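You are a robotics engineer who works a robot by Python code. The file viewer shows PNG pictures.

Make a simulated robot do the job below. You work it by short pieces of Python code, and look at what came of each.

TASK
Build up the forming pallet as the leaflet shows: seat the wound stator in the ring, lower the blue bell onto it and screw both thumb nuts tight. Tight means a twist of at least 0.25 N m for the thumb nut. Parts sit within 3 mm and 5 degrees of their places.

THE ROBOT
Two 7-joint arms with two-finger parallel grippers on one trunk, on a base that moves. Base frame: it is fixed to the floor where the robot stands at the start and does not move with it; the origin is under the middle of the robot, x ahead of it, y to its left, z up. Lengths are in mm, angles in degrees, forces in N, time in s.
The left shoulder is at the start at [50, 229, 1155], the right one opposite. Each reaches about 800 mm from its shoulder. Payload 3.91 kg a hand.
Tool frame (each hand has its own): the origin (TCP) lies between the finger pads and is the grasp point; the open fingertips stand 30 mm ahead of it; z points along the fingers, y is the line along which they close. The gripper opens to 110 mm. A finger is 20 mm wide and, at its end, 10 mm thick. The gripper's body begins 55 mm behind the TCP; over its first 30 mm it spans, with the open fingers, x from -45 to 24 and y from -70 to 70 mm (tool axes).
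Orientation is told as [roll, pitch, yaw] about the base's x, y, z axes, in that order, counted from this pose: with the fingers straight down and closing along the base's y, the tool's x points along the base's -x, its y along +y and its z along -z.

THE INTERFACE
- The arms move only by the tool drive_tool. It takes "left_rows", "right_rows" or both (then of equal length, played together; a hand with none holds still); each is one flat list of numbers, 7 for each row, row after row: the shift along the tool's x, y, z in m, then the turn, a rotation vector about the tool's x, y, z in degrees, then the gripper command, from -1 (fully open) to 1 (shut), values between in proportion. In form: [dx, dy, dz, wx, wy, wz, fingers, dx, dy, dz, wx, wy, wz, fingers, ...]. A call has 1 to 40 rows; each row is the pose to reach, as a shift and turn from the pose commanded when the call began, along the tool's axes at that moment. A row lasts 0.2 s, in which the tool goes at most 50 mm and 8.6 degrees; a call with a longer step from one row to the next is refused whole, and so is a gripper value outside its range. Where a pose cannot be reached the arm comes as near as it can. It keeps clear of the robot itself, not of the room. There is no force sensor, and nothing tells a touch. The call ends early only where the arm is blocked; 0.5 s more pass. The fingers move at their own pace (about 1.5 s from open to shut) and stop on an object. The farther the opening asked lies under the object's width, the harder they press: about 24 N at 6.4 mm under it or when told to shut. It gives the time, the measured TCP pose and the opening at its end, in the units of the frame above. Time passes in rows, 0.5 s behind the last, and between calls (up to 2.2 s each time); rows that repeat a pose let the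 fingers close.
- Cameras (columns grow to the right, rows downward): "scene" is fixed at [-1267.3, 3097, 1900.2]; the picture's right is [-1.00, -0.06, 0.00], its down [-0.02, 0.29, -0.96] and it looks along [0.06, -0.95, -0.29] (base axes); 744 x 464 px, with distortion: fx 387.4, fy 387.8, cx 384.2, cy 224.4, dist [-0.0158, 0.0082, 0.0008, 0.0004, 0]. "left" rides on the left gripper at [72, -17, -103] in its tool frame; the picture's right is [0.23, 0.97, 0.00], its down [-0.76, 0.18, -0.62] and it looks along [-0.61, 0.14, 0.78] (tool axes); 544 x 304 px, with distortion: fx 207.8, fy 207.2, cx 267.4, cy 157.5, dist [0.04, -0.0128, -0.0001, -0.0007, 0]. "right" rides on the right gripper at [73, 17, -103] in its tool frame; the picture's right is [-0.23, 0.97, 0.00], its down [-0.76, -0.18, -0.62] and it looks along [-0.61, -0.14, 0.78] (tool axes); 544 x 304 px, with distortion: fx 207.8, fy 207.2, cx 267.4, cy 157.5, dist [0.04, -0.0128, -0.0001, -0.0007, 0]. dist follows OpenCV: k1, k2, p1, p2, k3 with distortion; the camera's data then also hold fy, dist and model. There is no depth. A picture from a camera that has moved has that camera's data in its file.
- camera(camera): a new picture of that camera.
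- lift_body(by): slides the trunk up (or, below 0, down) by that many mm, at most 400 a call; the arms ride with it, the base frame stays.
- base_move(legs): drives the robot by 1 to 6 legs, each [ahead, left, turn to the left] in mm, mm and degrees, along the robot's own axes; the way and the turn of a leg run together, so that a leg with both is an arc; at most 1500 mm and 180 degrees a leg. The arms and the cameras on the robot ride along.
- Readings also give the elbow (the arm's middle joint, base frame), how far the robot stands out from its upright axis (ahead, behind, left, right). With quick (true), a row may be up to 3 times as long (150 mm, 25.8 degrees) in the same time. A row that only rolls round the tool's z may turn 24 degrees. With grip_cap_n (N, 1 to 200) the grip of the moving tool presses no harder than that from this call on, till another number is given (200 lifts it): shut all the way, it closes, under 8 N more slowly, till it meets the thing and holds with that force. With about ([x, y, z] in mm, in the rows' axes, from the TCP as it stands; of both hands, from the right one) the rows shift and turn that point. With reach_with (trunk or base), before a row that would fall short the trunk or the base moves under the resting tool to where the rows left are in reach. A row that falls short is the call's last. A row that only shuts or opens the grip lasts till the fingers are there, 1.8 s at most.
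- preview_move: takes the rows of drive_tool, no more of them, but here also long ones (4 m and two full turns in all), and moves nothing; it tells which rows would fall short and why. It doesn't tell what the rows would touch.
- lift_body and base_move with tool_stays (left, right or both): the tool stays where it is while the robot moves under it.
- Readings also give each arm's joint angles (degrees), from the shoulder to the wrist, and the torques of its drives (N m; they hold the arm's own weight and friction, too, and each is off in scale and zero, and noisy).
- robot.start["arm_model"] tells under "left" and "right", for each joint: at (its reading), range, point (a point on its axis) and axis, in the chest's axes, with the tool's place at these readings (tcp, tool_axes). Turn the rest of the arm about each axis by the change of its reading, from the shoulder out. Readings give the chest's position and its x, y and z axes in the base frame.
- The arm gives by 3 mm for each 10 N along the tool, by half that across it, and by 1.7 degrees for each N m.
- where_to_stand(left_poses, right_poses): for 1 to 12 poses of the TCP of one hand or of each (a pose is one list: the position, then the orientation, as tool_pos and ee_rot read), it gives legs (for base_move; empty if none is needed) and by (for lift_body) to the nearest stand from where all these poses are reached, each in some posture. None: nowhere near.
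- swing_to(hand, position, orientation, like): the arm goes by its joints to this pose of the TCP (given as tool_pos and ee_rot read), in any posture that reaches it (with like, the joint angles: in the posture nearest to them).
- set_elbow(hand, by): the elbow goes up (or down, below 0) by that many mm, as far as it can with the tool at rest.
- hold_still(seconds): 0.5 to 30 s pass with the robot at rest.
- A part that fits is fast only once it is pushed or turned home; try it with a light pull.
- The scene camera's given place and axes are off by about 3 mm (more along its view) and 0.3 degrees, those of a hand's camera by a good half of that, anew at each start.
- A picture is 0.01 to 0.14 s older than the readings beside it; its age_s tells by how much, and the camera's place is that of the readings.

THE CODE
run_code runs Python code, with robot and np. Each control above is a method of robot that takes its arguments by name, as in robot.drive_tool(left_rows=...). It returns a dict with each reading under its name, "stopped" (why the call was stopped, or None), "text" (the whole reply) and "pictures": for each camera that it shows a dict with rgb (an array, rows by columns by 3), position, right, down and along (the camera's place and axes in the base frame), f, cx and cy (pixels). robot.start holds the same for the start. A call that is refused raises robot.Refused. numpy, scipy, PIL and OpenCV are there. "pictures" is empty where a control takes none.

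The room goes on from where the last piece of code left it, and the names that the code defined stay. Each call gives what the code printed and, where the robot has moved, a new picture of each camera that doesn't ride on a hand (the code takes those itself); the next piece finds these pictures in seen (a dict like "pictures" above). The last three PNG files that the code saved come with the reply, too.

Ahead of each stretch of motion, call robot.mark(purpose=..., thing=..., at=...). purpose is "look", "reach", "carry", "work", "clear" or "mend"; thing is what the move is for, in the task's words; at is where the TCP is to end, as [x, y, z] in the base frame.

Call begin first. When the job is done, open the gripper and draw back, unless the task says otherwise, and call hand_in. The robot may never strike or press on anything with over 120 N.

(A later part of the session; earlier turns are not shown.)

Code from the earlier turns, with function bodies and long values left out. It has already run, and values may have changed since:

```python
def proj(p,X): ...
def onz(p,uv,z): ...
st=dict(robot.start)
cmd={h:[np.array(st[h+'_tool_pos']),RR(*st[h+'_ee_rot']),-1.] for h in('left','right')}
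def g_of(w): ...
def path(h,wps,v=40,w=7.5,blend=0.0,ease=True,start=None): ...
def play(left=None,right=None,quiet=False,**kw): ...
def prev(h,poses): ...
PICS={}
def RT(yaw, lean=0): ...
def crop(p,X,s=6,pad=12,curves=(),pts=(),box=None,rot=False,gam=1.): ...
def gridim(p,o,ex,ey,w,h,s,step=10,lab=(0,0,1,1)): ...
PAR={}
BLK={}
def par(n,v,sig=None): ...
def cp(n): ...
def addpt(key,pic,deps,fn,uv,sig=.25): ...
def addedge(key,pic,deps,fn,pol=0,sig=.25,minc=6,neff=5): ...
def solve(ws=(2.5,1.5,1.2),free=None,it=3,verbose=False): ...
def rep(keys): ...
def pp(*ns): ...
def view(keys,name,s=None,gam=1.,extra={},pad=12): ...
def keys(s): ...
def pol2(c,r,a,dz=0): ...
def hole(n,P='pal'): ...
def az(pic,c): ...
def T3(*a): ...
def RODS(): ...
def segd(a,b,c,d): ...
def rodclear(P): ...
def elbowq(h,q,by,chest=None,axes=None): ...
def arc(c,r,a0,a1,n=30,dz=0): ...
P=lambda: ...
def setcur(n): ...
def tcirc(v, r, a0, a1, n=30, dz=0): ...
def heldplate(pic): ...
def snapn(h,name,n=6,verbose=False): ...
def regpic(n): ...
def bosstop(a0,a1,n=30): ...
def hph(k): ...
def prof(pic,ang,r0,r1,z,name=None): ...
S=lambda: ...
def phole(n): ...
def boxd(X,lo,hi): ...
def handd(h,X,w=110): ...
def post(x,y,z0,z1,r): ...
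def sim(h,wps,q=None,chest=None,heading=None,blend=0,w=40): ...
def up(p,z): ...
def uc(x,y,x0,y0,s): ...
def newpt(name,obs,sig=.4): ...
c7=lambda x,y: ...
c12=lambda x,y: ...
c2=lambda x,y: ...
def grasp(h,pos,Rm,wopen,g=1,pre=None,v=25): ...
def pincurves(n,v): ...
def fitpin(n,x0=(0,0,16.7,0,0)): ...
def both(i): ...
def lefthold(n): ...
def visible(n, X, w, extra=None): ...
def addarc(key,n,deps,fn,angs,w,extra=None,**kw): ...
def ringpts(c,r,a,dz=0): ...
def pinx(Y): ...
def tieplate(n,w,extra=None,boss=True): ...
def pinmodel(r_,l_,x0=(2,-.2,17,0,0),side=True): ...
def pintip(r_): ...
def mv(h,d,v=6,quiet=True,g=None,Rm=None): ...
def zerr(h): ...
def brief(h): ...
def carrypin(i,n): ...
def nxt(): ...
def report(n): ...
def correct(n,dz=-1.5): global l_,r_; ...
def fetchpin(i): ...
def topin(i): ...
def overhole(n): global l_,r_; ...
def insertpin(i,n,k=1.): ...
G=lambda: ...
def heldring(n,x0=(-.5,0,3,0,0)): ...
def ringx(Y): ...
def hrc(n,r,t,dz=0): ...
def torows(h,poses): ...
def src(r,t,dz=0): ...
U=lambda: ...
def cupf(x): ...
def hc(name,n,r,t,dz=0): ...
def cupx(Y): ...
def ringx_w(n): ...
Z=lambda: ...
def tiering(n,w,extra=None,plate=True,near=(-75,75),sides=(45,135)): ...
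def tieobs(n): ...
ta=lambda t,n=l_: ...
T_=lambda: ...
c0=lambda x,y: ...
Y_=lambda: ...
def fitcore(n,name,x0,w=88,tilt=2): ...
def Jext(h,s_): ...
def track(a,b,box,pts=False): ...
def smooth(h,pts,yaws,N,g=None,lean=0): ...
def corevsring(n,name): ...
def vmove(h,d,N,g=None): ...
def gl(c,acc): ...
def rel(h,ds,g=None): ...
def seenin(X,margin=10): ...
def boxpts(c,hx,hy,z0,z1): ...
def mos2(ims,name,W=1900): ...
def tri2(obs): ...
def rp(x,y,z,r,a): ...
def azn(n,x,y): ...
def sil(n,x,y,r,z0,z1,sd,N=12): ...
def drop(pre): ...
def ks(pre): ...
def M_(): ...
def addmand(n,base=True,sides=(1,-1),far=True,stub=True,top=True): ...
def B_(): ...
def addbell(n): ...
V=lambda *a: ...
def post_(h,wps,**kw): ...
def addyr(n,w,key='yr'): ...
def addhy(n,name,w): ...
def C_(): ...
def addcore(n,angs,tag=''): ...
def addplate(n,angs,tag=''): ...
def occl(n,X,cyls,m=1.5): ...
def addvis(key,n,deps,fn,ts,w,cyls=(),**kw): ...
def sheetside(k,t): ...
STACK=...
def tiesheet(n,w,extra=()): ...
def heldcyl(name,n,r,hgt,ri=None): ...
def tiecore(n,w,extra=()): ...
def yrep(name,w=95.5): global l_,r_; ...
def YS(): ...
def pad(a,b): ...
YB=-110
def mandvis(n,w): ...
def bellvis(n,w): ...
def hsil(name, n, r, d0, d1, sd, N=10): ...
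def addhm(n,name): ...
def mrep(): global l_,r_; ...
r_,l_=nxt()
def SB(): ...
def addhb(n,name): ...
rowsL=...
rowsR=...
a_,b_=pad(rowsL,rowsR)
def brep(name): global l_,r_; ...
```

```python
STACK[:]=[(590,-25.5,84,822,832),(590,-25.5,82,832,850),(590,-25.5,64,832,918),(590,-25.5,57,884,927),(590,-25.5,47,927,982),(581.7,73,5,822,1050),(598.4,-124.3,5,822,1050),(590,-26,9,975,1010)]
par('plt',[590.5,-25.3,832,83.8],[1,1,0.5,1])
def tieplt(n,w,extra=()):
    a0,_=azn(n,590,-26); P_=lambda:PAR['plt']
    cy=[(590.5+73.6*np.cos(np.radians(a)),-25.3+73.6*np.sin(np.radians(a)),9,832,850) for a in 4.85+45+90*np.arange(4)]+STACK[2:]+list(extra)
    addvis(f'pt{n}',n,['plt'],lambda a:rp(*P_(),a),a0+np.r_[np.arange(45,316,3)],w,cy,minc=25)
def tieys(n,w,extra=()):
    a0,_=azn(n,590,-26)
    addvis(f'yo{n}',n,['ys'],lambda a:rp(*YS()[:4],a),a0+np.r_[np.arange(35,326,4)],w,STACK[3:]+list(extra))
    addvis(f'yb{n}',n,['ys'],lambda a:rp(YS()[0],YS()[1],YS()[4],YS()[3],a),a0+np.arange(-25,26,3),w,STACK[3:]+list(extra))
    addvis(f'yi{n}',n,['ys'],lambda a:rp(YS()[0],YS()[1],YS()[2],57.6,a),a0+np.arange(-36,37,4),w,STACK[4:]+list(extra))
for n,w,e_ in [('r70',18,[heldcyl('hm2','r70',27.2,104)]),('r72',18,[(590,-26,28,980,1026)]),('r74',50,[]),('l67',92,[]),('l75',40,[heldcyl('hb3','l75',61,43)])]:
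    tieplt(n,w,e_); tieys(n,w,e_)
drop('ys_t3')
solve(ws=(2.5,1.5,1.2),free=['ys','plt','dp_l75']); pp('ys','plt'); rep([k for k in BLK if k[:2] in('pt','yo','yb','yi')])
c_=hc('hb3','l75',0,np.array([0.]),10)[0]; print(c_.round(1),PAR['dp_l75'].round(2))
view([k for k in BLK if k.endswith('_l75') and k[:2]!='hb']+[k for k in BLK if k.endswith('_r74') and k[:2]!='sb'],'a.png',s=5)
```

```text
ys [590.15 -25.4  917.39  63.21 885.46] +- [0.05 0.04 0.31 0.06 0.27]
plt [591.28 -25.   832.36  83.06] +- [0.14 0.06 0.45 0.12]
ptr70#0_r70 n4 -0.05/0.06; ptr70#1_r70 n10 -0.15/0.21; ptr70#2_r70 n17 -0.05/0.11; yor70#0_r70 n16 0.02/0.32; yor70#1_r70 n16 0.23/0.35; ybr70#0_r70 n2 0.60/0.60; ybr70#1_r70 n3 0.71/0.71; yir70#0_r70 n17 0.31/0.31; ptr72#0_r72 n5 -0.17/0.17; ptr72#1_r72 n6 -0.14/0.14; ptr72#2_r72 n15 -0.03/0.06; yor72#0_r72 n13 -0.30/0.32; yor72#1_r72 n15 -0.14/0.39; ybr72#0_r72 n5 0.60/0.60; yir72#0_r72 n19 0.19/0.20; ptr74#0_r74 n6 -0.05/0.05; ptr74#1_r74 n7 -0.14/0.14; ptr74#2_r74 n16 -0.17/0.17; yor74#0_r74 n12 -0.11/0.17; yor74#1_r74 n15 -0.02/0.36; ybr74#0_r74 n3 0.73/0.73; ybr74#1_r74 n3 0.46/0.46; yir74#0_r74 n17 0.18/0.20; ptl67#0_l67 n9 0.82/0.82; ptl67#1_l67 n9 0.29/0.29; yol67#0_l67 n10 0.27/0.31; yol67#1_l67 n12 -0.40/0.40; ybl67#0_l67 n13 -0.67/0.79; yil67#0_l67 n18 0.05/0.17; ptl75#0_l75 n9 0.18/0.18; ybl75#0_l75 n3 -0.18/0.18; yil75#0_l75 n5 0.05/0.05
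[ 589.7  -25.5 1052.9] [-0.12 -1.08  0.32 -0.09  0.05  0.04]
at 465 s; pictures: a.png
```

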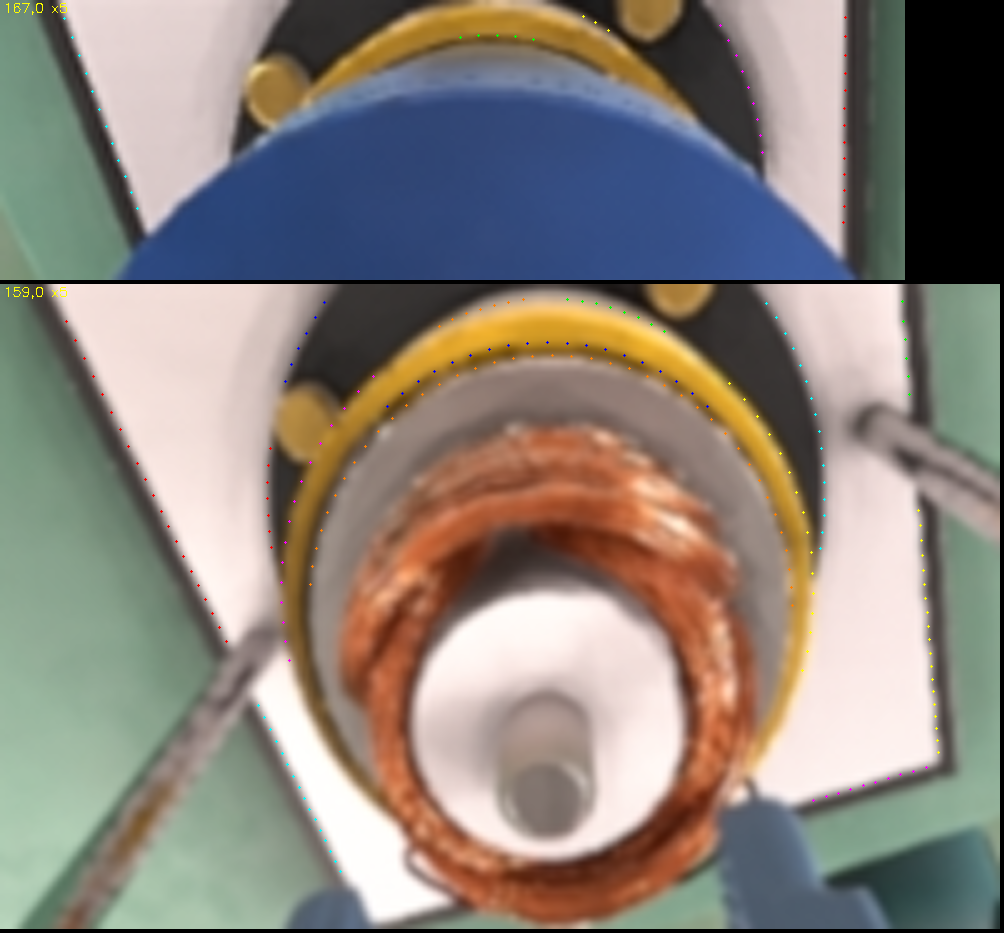

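```python
def brep(name):
    global r_,l_
    r_,l_=nxt()
    par(name,PAR['hb2'].copy(),[1,1,1,1,1]); addhb(l_,name); drop(name+'_b_'); solve(ws=(2,1.2),free=[name]); pp(name)
    e_=[heldcyl(name,l_,61,43)]
    tiesheet(l_,40,e_); tieplt(l_,40,e_); tieys(l_,40,e_)
    solve(ws=(3,2,1.2),free=['dp_'+l_])
    c_=hc(name,l_,0,np.array([0.]),10)[0]
    print('hole entry',c_.round(1),'off',(c_[:2]-V(589.5,-25.0)).round(1),'dp',PAR['dp_'+l_].round(2),'cmd',cmd['left'][0]); rep([k for k in BLK if k.endswith('_'+l_) and k[:2]!='hb'])
    mos2([crop(cp(l_),None,s=4,box=(140,0,400,190),curves=[sheetside(k,np.linspace(-1,1,30)) for k in range(3)]),crop(cp(r_),None,s=4,box=(0,120,180,304))],'a.png')
play(left=vmove('left',[-0.2,0,-39],6))
brep('hb4')
```

```text
t 466.2 stopped None
left [590.8, -27.5, 1059.6] [0.2, 0.0, -109.9] w 39.7 err [ 1.  -2.5 -1.4] q [108.2, 12.2, -97.8, 117.8, 104.1, -78.5, -11.9] tq [10.95, 1.07, 7.19, -2.39, 0.01, -0.05, -0.02] elbow [611.2, 270.7, 1306.0]
[ 687.1 -359.2 1019. ] [ -0.38  -0.33 179.78]
hb4 [ 7.30e-01 -1.00e-02  3.56e+01 -5.00e-02  3.80e-01] +- [0.11 0.07 0.17 0.22 0.19]
hole entry [ 590.4  -25.7 1014.2] off [ 0.9 -0.7] dp [-0.63 -0.7   0.18 -0.08 -0.07 -0.04] cmd [ 589.8  -25.  1061. ]
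sh0l76#0_l76 n14 -0.18/0.18; sh2l76#0_l76 n13 0.07/0.07; ptl76#0_l76 n10 0.20/0.20; yol76#0_l76 n3 -0.16/0.16; ybl76#0_l76 n4 0.04/0.13
at 466 s; pictures: scene, a.png
```

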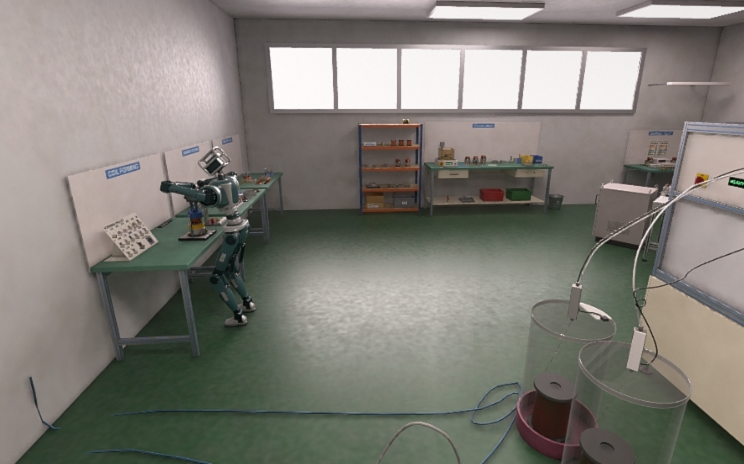

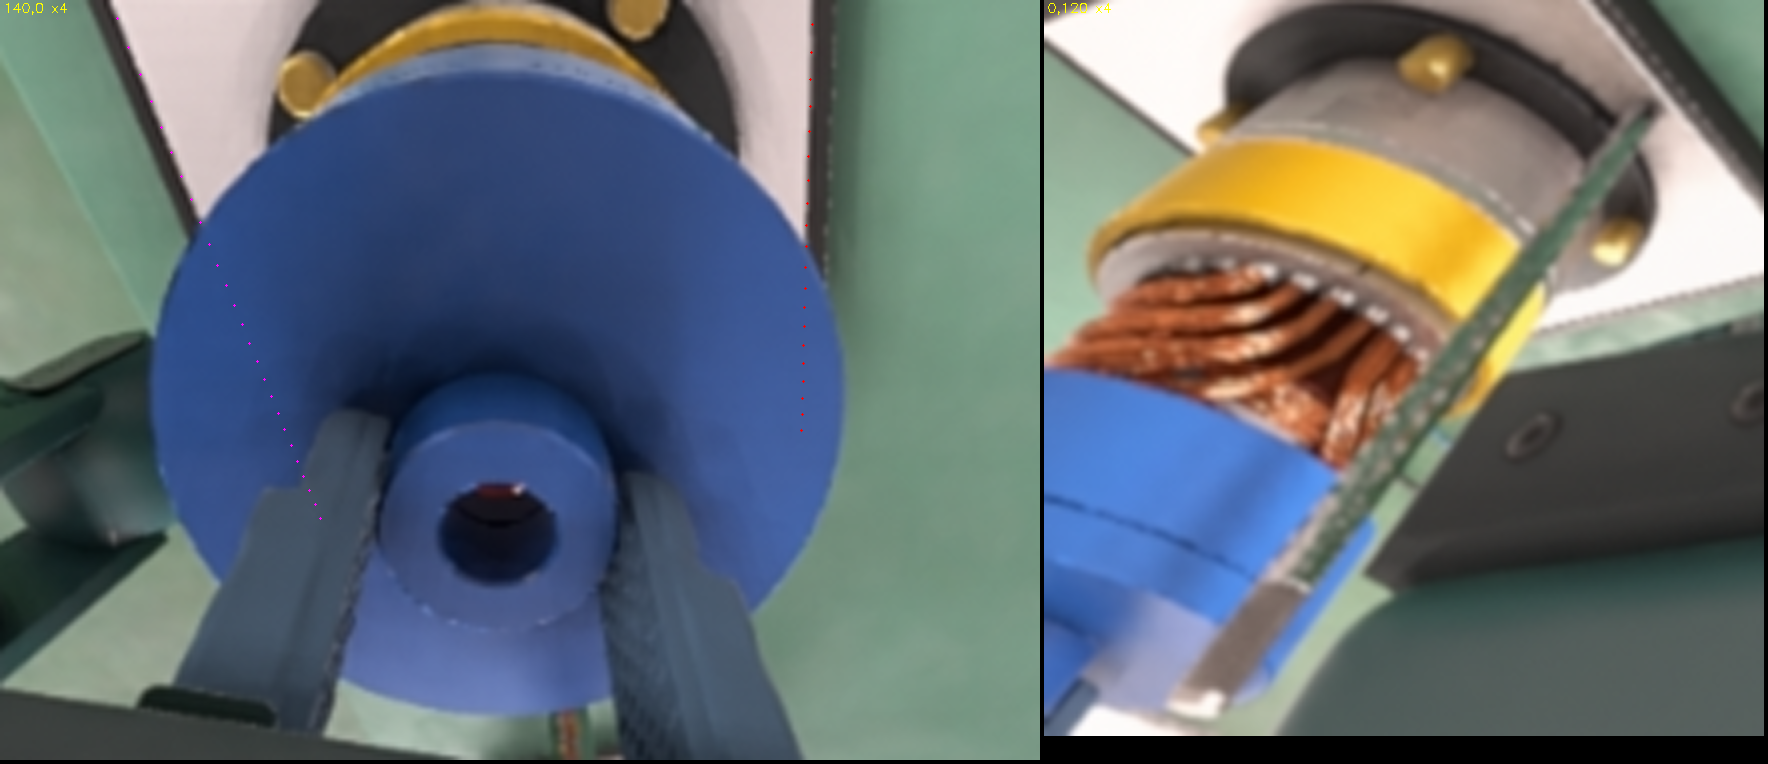

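```python
play(left=rel('left',[(-0.7,0.3,-1.5),(-0.7,0.3,-3.5),(-0.7,0.3,-6),(-0.7,0.3,-8.5),(-0.7,0.3,-11),(-0.7,0.3,-14)]))
brep('hb5')
```

```text
t 467.8 stopped None
left [588.4, -25.0, 1047.4] [0.2, 0.0, -109.9] w 39.7 err [-0.7 -0.3  0.4] q [107.0, 12.0, -99.7, 118.5, 101.9, -76.9, -11.2] tq [10.6, 0.93, 7.07, -2.19, -0.02, -0.11, 0.0] elbow [616.1, 268.8, 1297.8]
[ 687.1 -359.3 1018.8] [ -0.38  -0.34 179.78]
hb5 [6.500e-01 1.000e-02 3.554e+01 1.200e-01 4.500e-01] +- [0.11 0.07 0.17 0.21 0.19]
hole entry [ 589.5  -24.8 1001.5] off [-0.   0.2] dp [-0.28 -0.72 -0.12 -0.02 -0.14 -0.02] cmd [ 589.1  -24.7 1047. ]
sh0l77#0_l77 n16 -0.06/0.06; sh2l77#0_l77 n13 0.07/0.07; ptl77#0_l77 n3 0.08/0.08; ptl77#1_l77 n10 0.13/0.25; ybl77#0_l77 n6 0.08/0.56; ybl77#1_l77 n5 -0.04/0.17
at 468 s; pictures: scene, a.png
```

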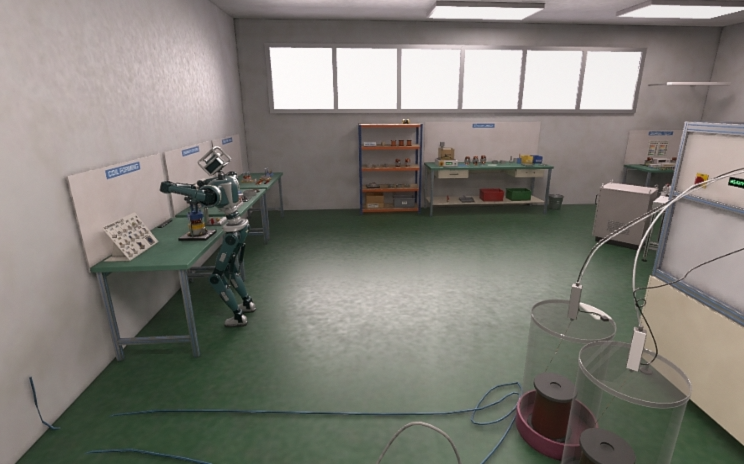

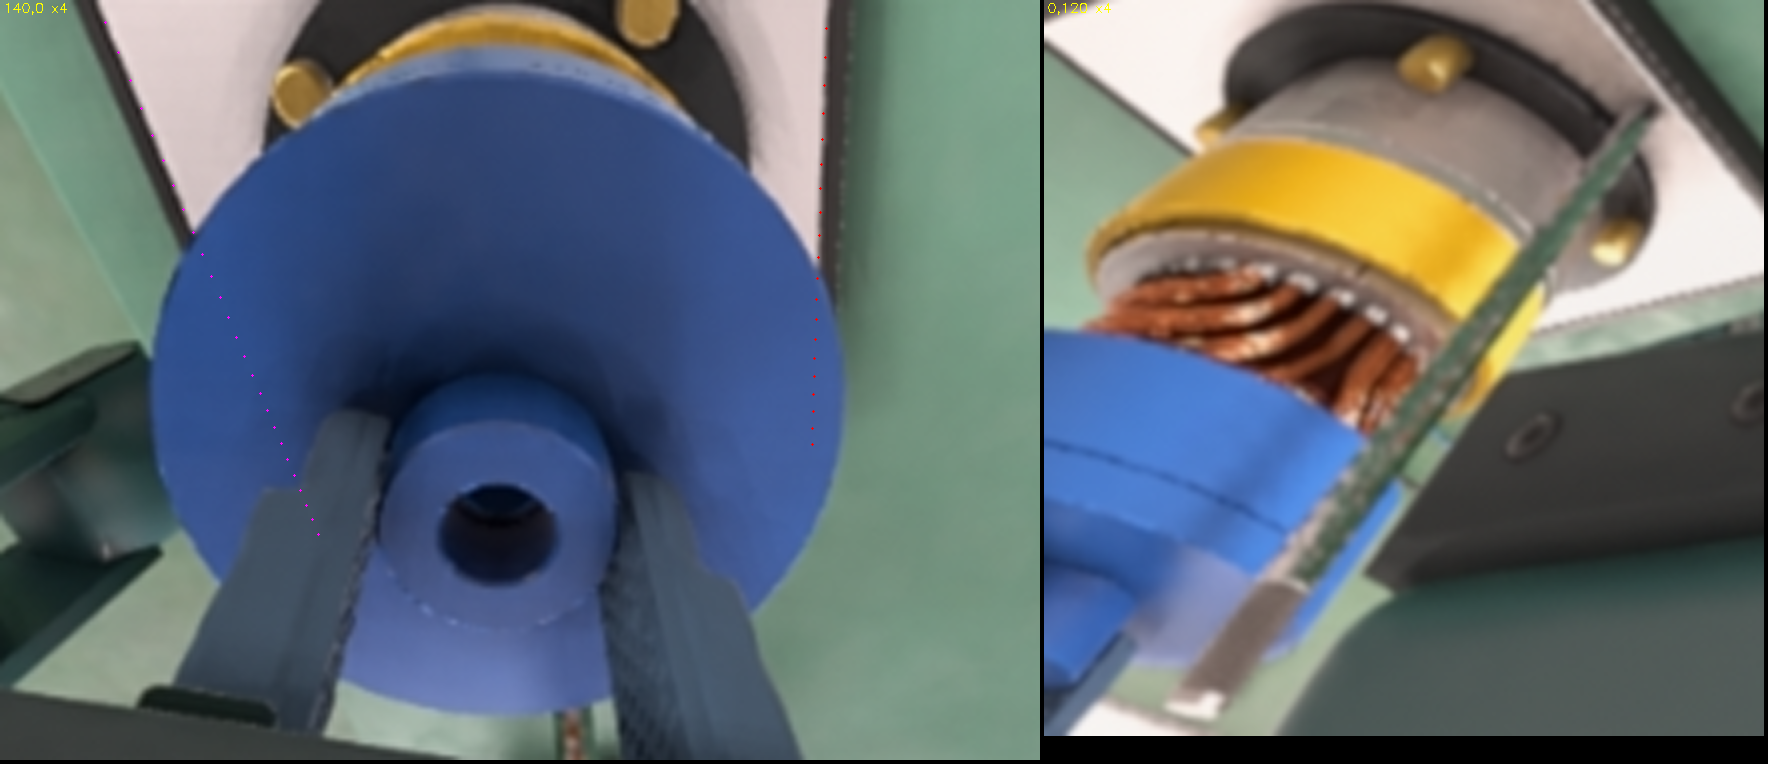

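```python
play(left=rel('left',[(0.2,-0.1,-3),(0.2,-0.1,-7),(0.2,-0.1,-11),(0.2,-0.1,-15),(0.2,-0.1,-18),(0.2,-0.1,-21),(0.2,-0.1,-23)]))
if zerr('left')<2.5:
    play(left=rel('left',[(0,0,-2),(0,0,-4)]))
brep('hb6')
```

```text
t 469.3 stopped None
left [589.3, -26.8, 1030.1] [0.2, 0.0, -109.9] w 39.7 err [ 0.  -2.   6.1] q [105.1, 11.5, -101.5, 118.3, 99.3, -75.7, -10.8] tq [7.16, -0.49, 3.15, -1.61, -0.28, 0.19, -0.05] elbow [616.5, 268.8, 1290.3]
[ 686.9 -358.2 1018.8] [ -0.4   -0.25 179.81]
hb6 [ 0.66 -0.05 35.41  0.07  0.68] +- [0.11 0.08 0.18 0.23 0.2 ]
hole entry [590.1 -25.3 984.2] off [ 0.6 -0.3] dp [-0.23 -0.71  1.11 -0.03 -0.13  0.02] cmd [ 589.3  -24.8 1024. ]
sh0l78#0_l78 n17 -0.05/0.08; sh2l78#0_l78 n14 -0.06/0.06; ptl78#0_l78 n3 0.06/0.06; ptl78#1_l78 n10 0.21/0.21; ybl78#0_l78 n6 0.03/0.66; ybl78#1_l78 n5 -0.30/0.42
at 469 s; pictures: scene, a.png
```

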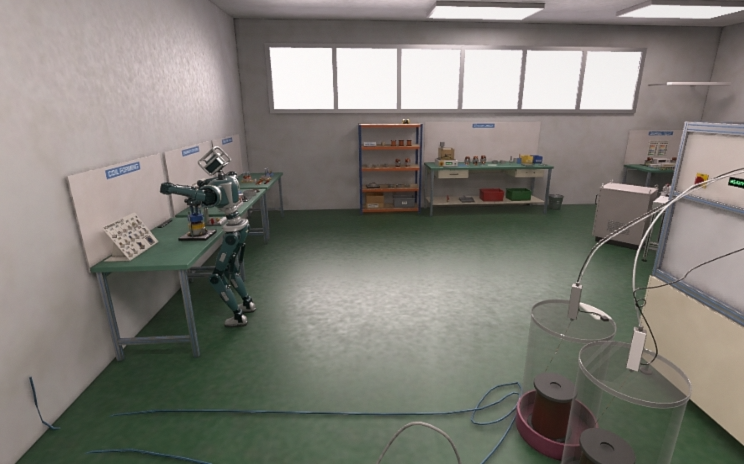

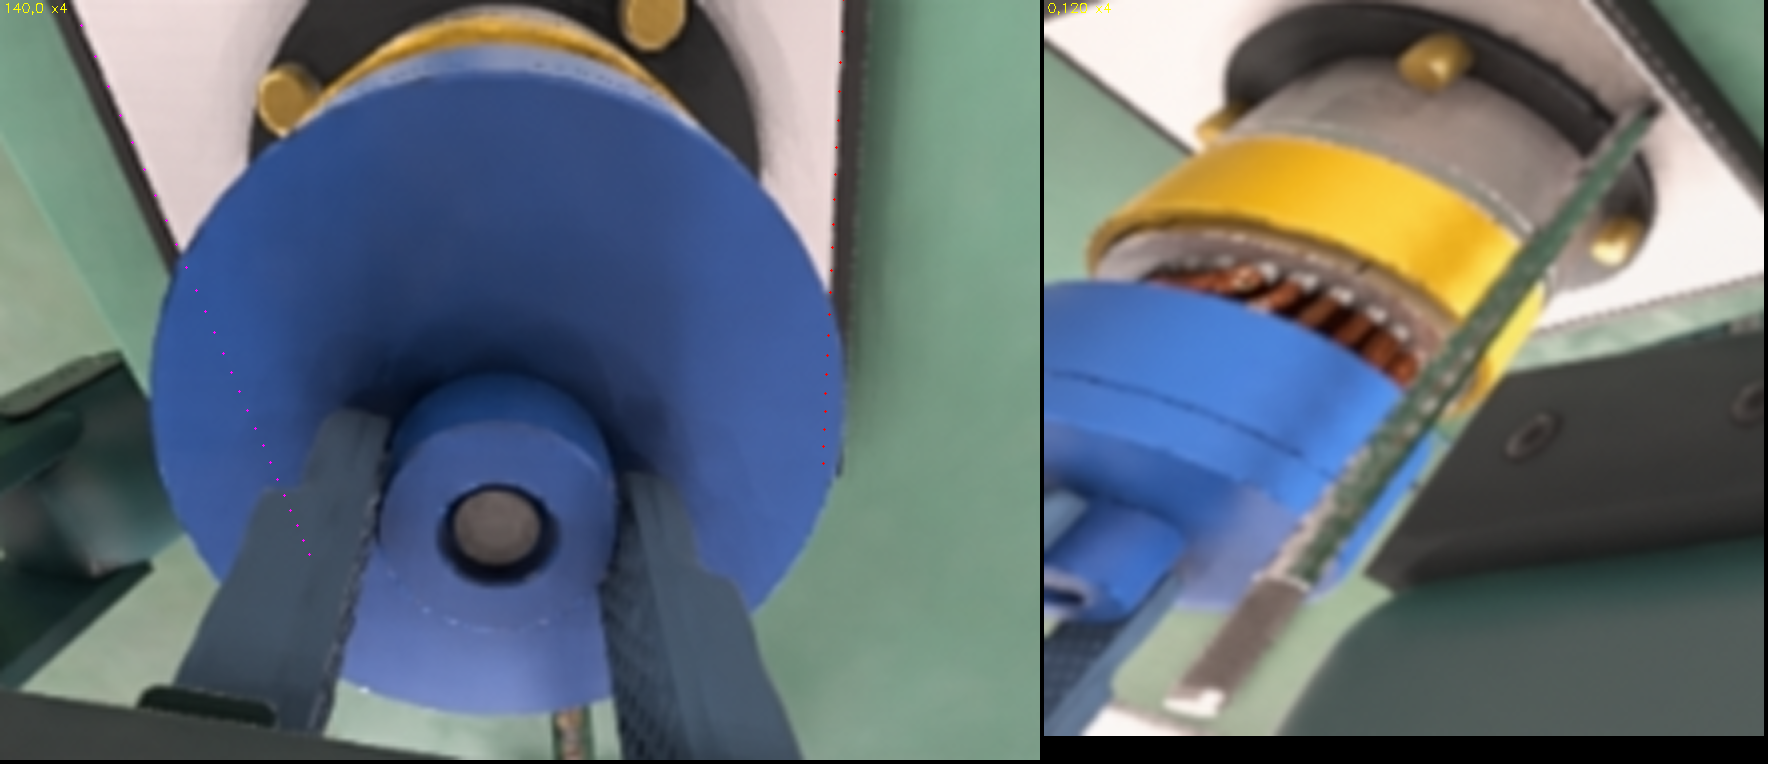

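```python
mos2([crop(cp('l75'),None,s=7,box=(430,90,544,240)),crop(cp('r29'),None,s=5,box=(370,0,544,200)),crop(cp('r26'),None,s=6,box=(0,130,140,220))],'a.png')
print(seenin([1075,-260,808],0),seenin([1100,-460,808],0))
```

```text
[('l1', [50, 127], 863), ('l4', [355, 139], 829), ('l5', [355, 139], 831), ('l6', [344, 136], 808), ('l7', [345, 137], 805), ('l8', [344, 137], 806), ('l9', [344, 137], 807), ('l10', [344, 137], 807), ('l11', [344, 137], 807), ('l12', [344, 137], 807), ('l13', [344, 137], 807), ('l14', [344, 137], 807), ('l15', [344, 136], 807), ('l16', [344, 136], 807), ('l17', [344, 136], 807), ('l18', [344, 136], 808), ('l19', [344, 137], 808), ('l20', [344, 137], 807), ('l21', [344, 136], 808), ('l22', [344, 137], 808), ('l24', [344, 137], 808), ('l25', [344, 136], 808), ('r26', [81, 180], 779), ('l27', [344, 137], 808), ('l28', [344, 136], 808), ('l32', [344, 137], 806), ('l33', [344, 137], 806), ('l34', [344, 137], 807), ('l75', [501, 134], 687), ('l76', [517, 144], 665), ('l77', [523, 148], 660), ('l78', [531, 153], 650)] [('l4', [329, 151], 997), ('l5', [329, 151], 998), ('l6', [320, 149], 979), ('l7', [320, 150], 977), ('l8', [320, 149], 977), ('l9', [319, 149], 978), ('l10', [319, 149], 978), ('l11', [320, 149], 978), ('l12', [319, 149], 978), ('l13', [319, 149], 978), ('l14', [320, 149], 978), ('l15', [320, 149], 978), ('l16', [319, 149], 979), ('l17', [319, 149], 978), ('l18', [319, 149], 979), ('l19', [319, 149], 979), ('l20', [320, 149], 978), ('l21', [320, 149], 979), ('l22', [319, 149], 979), ('l24', [319, 149], 979), ('l25', [319, 149], 979), ('l27', [319, 149], 979), ('l28', [319, 149], 979), ('r29', [401, 149], 339), ('l32', [320, 149], 977), ('l33', [320, 149], 978), ('l34', [320, 149], 978), ('l54', [537, 204], 754), ('l75', [469, 194],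 812)]
at 469 s; pictures: a.png
```

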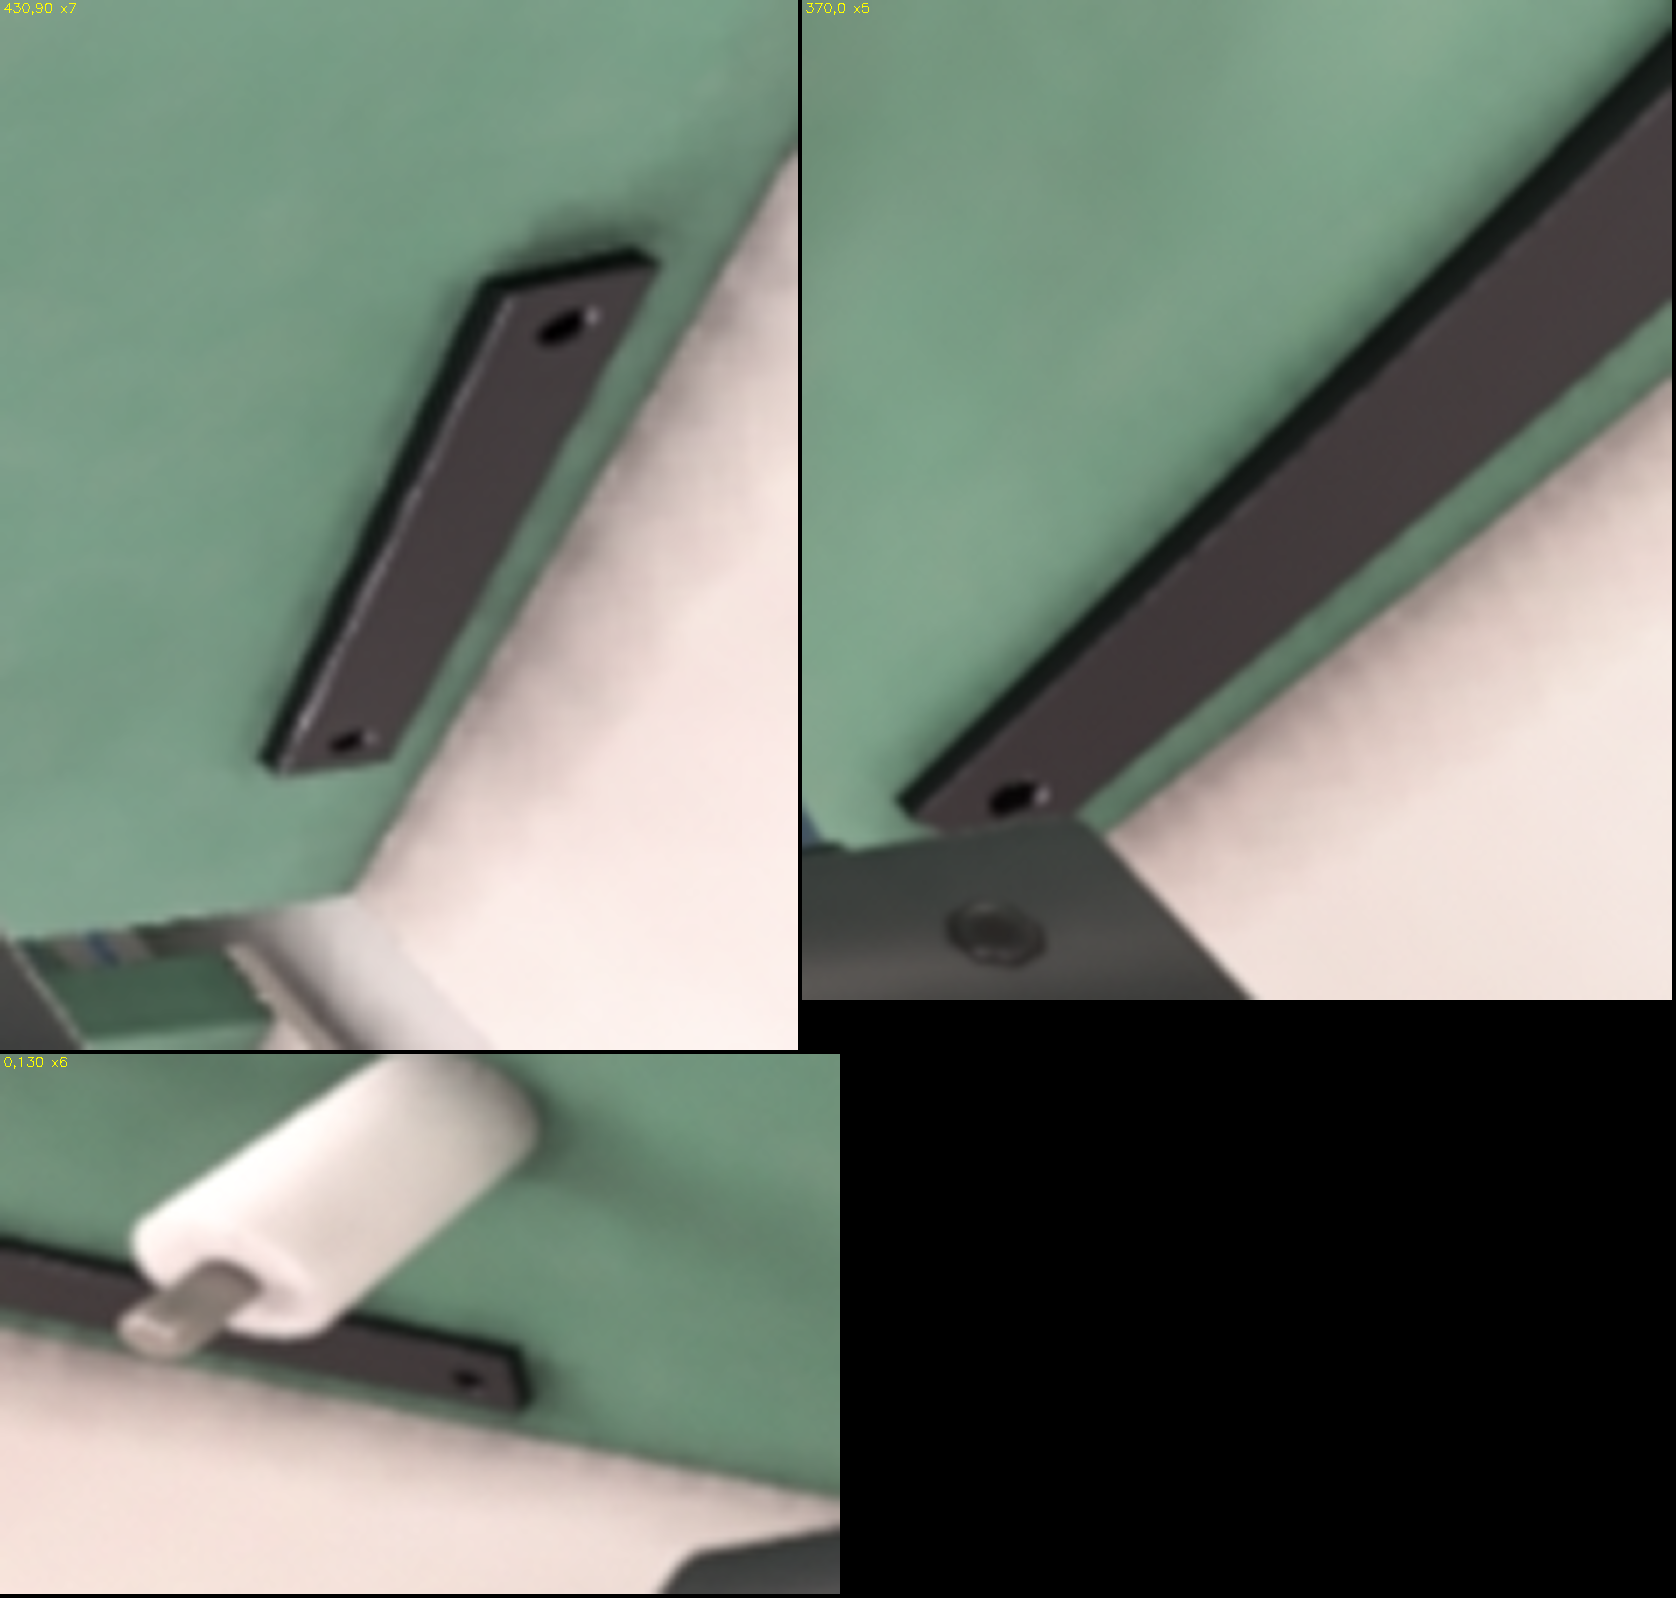

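```python
p=cp('l75')
for nm,uv,z in [('h1',(567,326),808),('h2',(352,741),808),('c1',(503,298),808),('c2',(657,263),808),('c3',(392,757),808),('c4',(277,773),808),('b1',(482,285),800),('p1',(795,150),800),('p2',(355,890),800)]:
    print(nm,onz(p,uc(*uv,430,90,7),z).round(1))
p=cp('r29')
for nm,uv,z in [('h2',(1018-802,797),808),('p1',(1668-802,378),800),('p2',(1107-802,833),800)]:
    print(nm,onz(p,uc(*uv,370,0,5),z).round(1))
par('bar',[1090,-358,808,7,117,17.5,99,800],[8,8,3,3,5,3,0.5,0.7])
def barpt(u,v,z,key='bar'):
    b=PAR[key];a=np.radians(b[3]); u=np.atleast_1d(u).astype(float);v=np.atleast_1d(v).astype(float);u,v=np.broadcast_arrays(u,v)
    return np.c_[b[0]-np.sin(a)*u+np.cos(a)*v,b[1]+np.cos(a)*u+np.sin(a)*v,np.full(u.shape,z)]
```

```text
h1 [1099.2 -268.6  808. ]
h2 [1131.5 -468.1  808. ]
c1 [1073.8 -255.2  808. ]
c2 [1112.7 -247.5  808. ]
c3 [1151.8 -480.1  808. ]
c4 [1111.9 -485.3  808. ]
b1 [1074.3 -255.5  800. ]
p1 [1139.7 -217.1  800. ]
p2 [1193.3 -584.4  800. ]
h2 [1128.8 -463.3  808. ]
p1 [1152.  -317.4  800. ]
p2 [1172.6 -460.1  800. ]
at 469 s; pictures: none, as the robot has not moved
```

```python
par('bar',[1113,-365,808,9.2,116,19.5,99,800],[5,5,2,2,4,3,0.5,0.7])
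def BR(): return PAR['bar']
par('panel',[1158,8.3],[10,2])
def panelpt(y): y=np.asarray(y,float); return np.c_[PAR['panel'][0]-(y+360)*np.tan(np.radians(PAR['panel'][1])),y,np.full(y.shape,800.)]
def barhole(s_,a,z=None,r=6.3):
    c=barpt(s_*BR()[6],0,BR()[2] if z is None else z)[0]; return rp(c[0],c[1],c[2],r,a)
drop('bar_');drop('pn_')
for n,u0,u1,y0,y1 in [('l75',-0.95,0.95,-560,-240),('r29',-0.9,0.3,-450,-325),('r26',0.35,0.95,-330,-150)]:
    uu=np.linspace(u0,u1,15)
    addedge(f'bar_nb_{n}',n,['bar'],lambda uu=uu:barpt(uu*BR()[4],-BR()[5],BR()[7]))
    addedge(f'bar_nt_{n}',n,['bar'],lambda uu=uu:barpt(uu*BR()[4],-BR()[5],BR()[2]))
    addedge(f'bar_ft_{n}',n,['bar'],lambda uu=uu:barpt(uu*BR()[4],BR()[5],BR()[2]))
    addedge(f'pn_{n}',n,['panel'],lambda y0=y0,y1=y1:panelpt(np.linspace(y0,y1,15)))
vv=np.linspace(-0.8,0.8,7)
for n in('l75','r26'):
    addedge(f'bar_e1_{n}',n,['bar'],lambda:barpt(BR()[4],vv*BR()[5],BR()[7]),neff=3)
addedge('bar_e2_l75','l75',['bar'],lambda:barpt(-BR()[4],vv*BR()[5],BR()[2]),neff=3)
addedge('bar_e2_r29','r29',['bar'],lambda:barpt(-BR()[4],np.linspace(-0.95,-0.65,4)*BR()[5],BR()[2]),neff=2)
addpt('bar_h2_r29','r29',['bar'],lambda:barpt(-BR()[6],0,BR()[2])[0],uc(1019-802,797,370,0,5),sig=0.5)
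addpt('bar_h1_l75','l75',['bar'],lambda:barpt(BR()[6],0,BR()[2])[0],uc(567,326,430,90,7),sig=0.5)
solve(ws=(3,2,1.2),free=['bar','panel','dp_l75']); pp('bar','panel'); rep(ks('bar_')+ks('pn_'))
view(ks('bar_')+ks('pn_'),'a.png',s=5)
print('bar centre to panel',(panelpt([BR()[1]])[0,0]-BR()[0])*np.cos(np.radians(8.3)))
```

```text
bar [1110.43 -365.05  808.84    9.19  117.7    20.5    99.13  799.89] +- [0.65 0.32 0.53 0.09 0.23 0.12 0.41 0.53]
panel [1158.5     8.46] +- [0.18 0.14]
bar_nb_l75 n15 -0.04/0.07; bar_nt_l75 n15 -0.18/0.18; bar_ft_l75 n15 -0.03/0.09; bar_nb_r29 n15 -0.02/0.06; bar_nt_r29 n15 0.09/0.09; bar_ft_r29 n14 0.03/0.07; bar_nb_r26 n13 -0.01/0.11; bar_nt_r26 n12 -0.14/0.14; bar_ft_r26 n15 -0.15/0.15; bar_e1_l75 n7 -0.09/0.09; bar_e1_r26 n7 0.17/0.17; bar_e2_l75 n7 0.23/0.23; bar_e2_r29 n4 -0.11/0.19; bar_h2_r29 n2 -0.68/0.68; bar_h1_l75 n2 -0.47/0.75; pn_l75 n15 0.08/0.09; pn_r29 n15 -0.02/0.03; pn_r26 n15 -0.15/0.15
bar centre to panel 48.315593365590864
at 469 s; pictures: a.png
```

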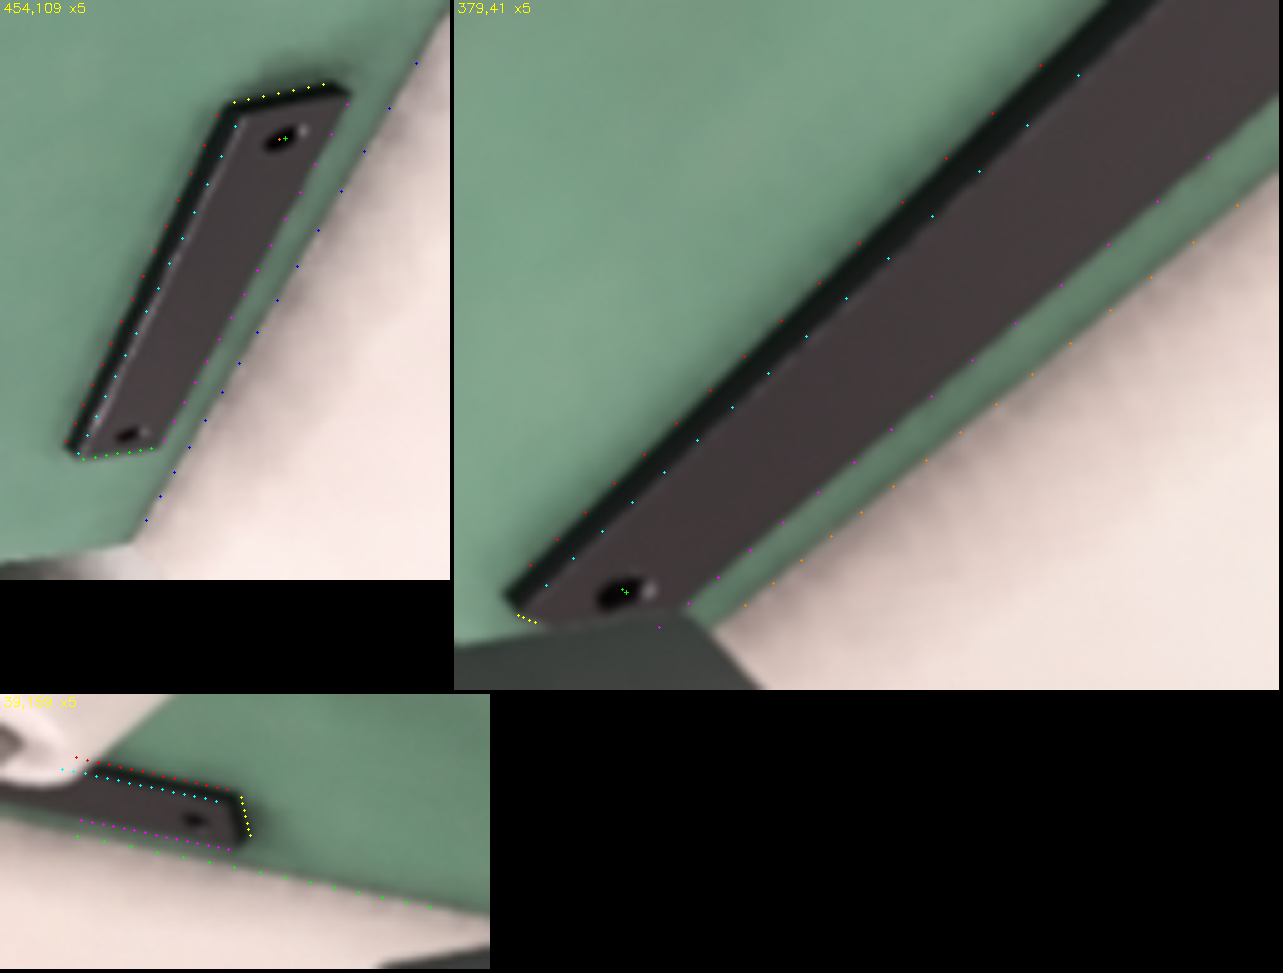

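```python
snapn('scene','s2',8)
p=PICS['s2']
ims=[]
for yv in (90,-150):
    im=gridim(p,V(0,yv,1400),V(1,0,0),V(0,0,-1),700,1400,0.9,step=100)
    ims.append(im)
print(type(ims[0]))
mos2(ims,'a.png')
print(st['stands out'],st['robot x, y, heading'],st['chest position'])
```

```text
<class 'numpy.ndarray'>
[462.0, 295.0, 334.0, 596.0] [294.5, -32.3, 5.2] [293.5, -35.9, 1214.5]
at 469 s; pictures: a.png
```

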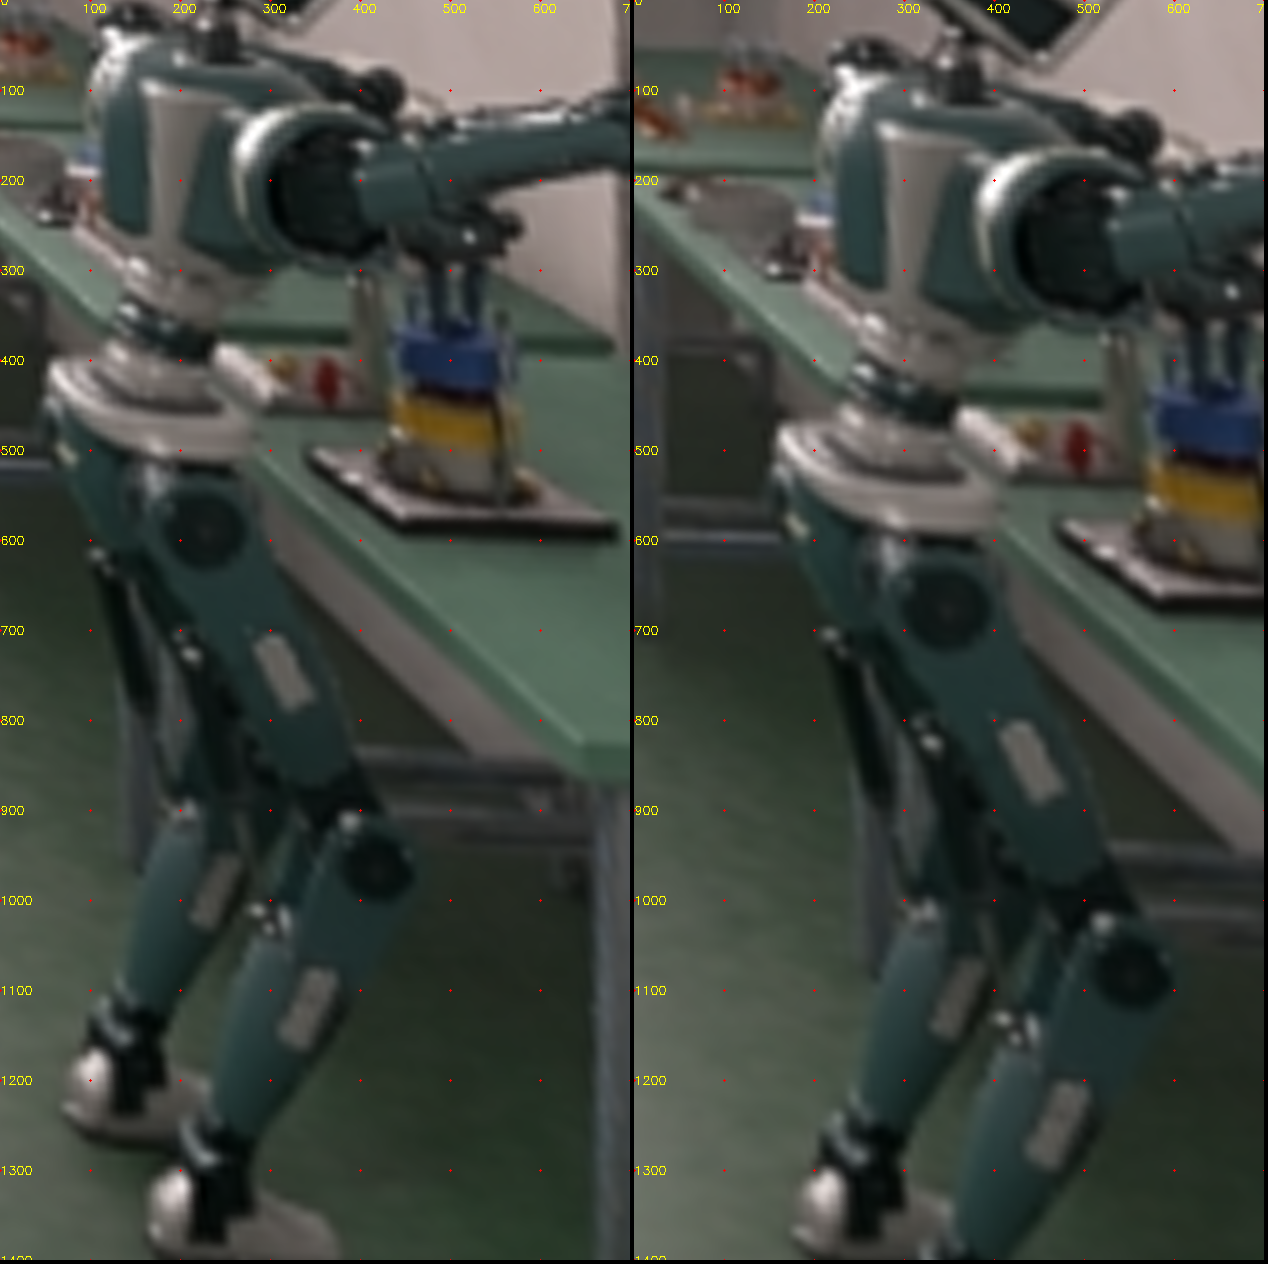

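```python
par('slv',[688.8,-358.7,696.3,-408.7,960.2,11.4,6.3],[2,2,3,3,2,1,1])
def SL(): return PAR['slv']
def addslv(n,w,which=(0,1),outer=True):
    for i in which:
        addvis(f'sv{i}i{n}',n,['slv'],lambda a,i=i:rp(SL()[2*i],SL()[2*i+1],SL()[4],SL()[6],a),np.arange(0,360,20),w)
        if outer:
            a0,_=azn(n,SL()[2*i],SL()[2*i+1])
            addvis(f'sv{i}o{n}',n,['slv'],lambda a,i=i:rp(SL()[2*i],SL()[2*i+1],SL()[4],SL()[5],a),a0+np.arange(90,271,12),w)
addslv('r78',36);addslv('r2',110);addslv('r3',110);addslv('l63',95,(0,),False)
tiesheet('r78',36,[(590,-25,61,950,995)])
solve(ws=(3,2,1.2),free=['slv','dp_r78']); pp('slv'); rep(ks('sv')); print(PAR['dp_r78'].round(2),cp('r78')['tcp'].round(1),cmd['right'][0])
view(ks('sv'),'a.png',s=8)
```

```text
slv [ 688.69 -358.9   695.99 -408.48  960.46   12.76    6.29] +- [0.11 0.11 0.12 0.12 0.18 0.07 0.05]
sv0ir78#0_r78 n18 0.08/0.08; sv0or78#0_r78 n15 0.06/0.18; sv1ir78#0_r78 n18 0.18/0.18; sv1or78#0_r78 n16 -0.18/0.22; sv0ir2#0_r2 n18 -0.23/0.24; sv0or2#0_r2 n16 -0.04/0.17; sv1ir2#0_r2 n18 -0.11/0.17; sv1or2#0_r2 n16 -0.05/0.07; sv0ir3#0_r3 n18 0.01/0.29; sv0or3#0_r3 n16 0.09/0.17; sv1ir3#0_r3 n18 -0.11/0.12; sv1or3#0_r3 n16 0.13/0.19; sv0il63#0_l63 n18 -0.05/0.17
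[ 0.73 -0.79  0.64 -0.21  0.18 -0.07] [ 688.  -359.3 1019.4] [ 688.8 -358.7 1020. ]
at 469 s; pictures: a.png
```

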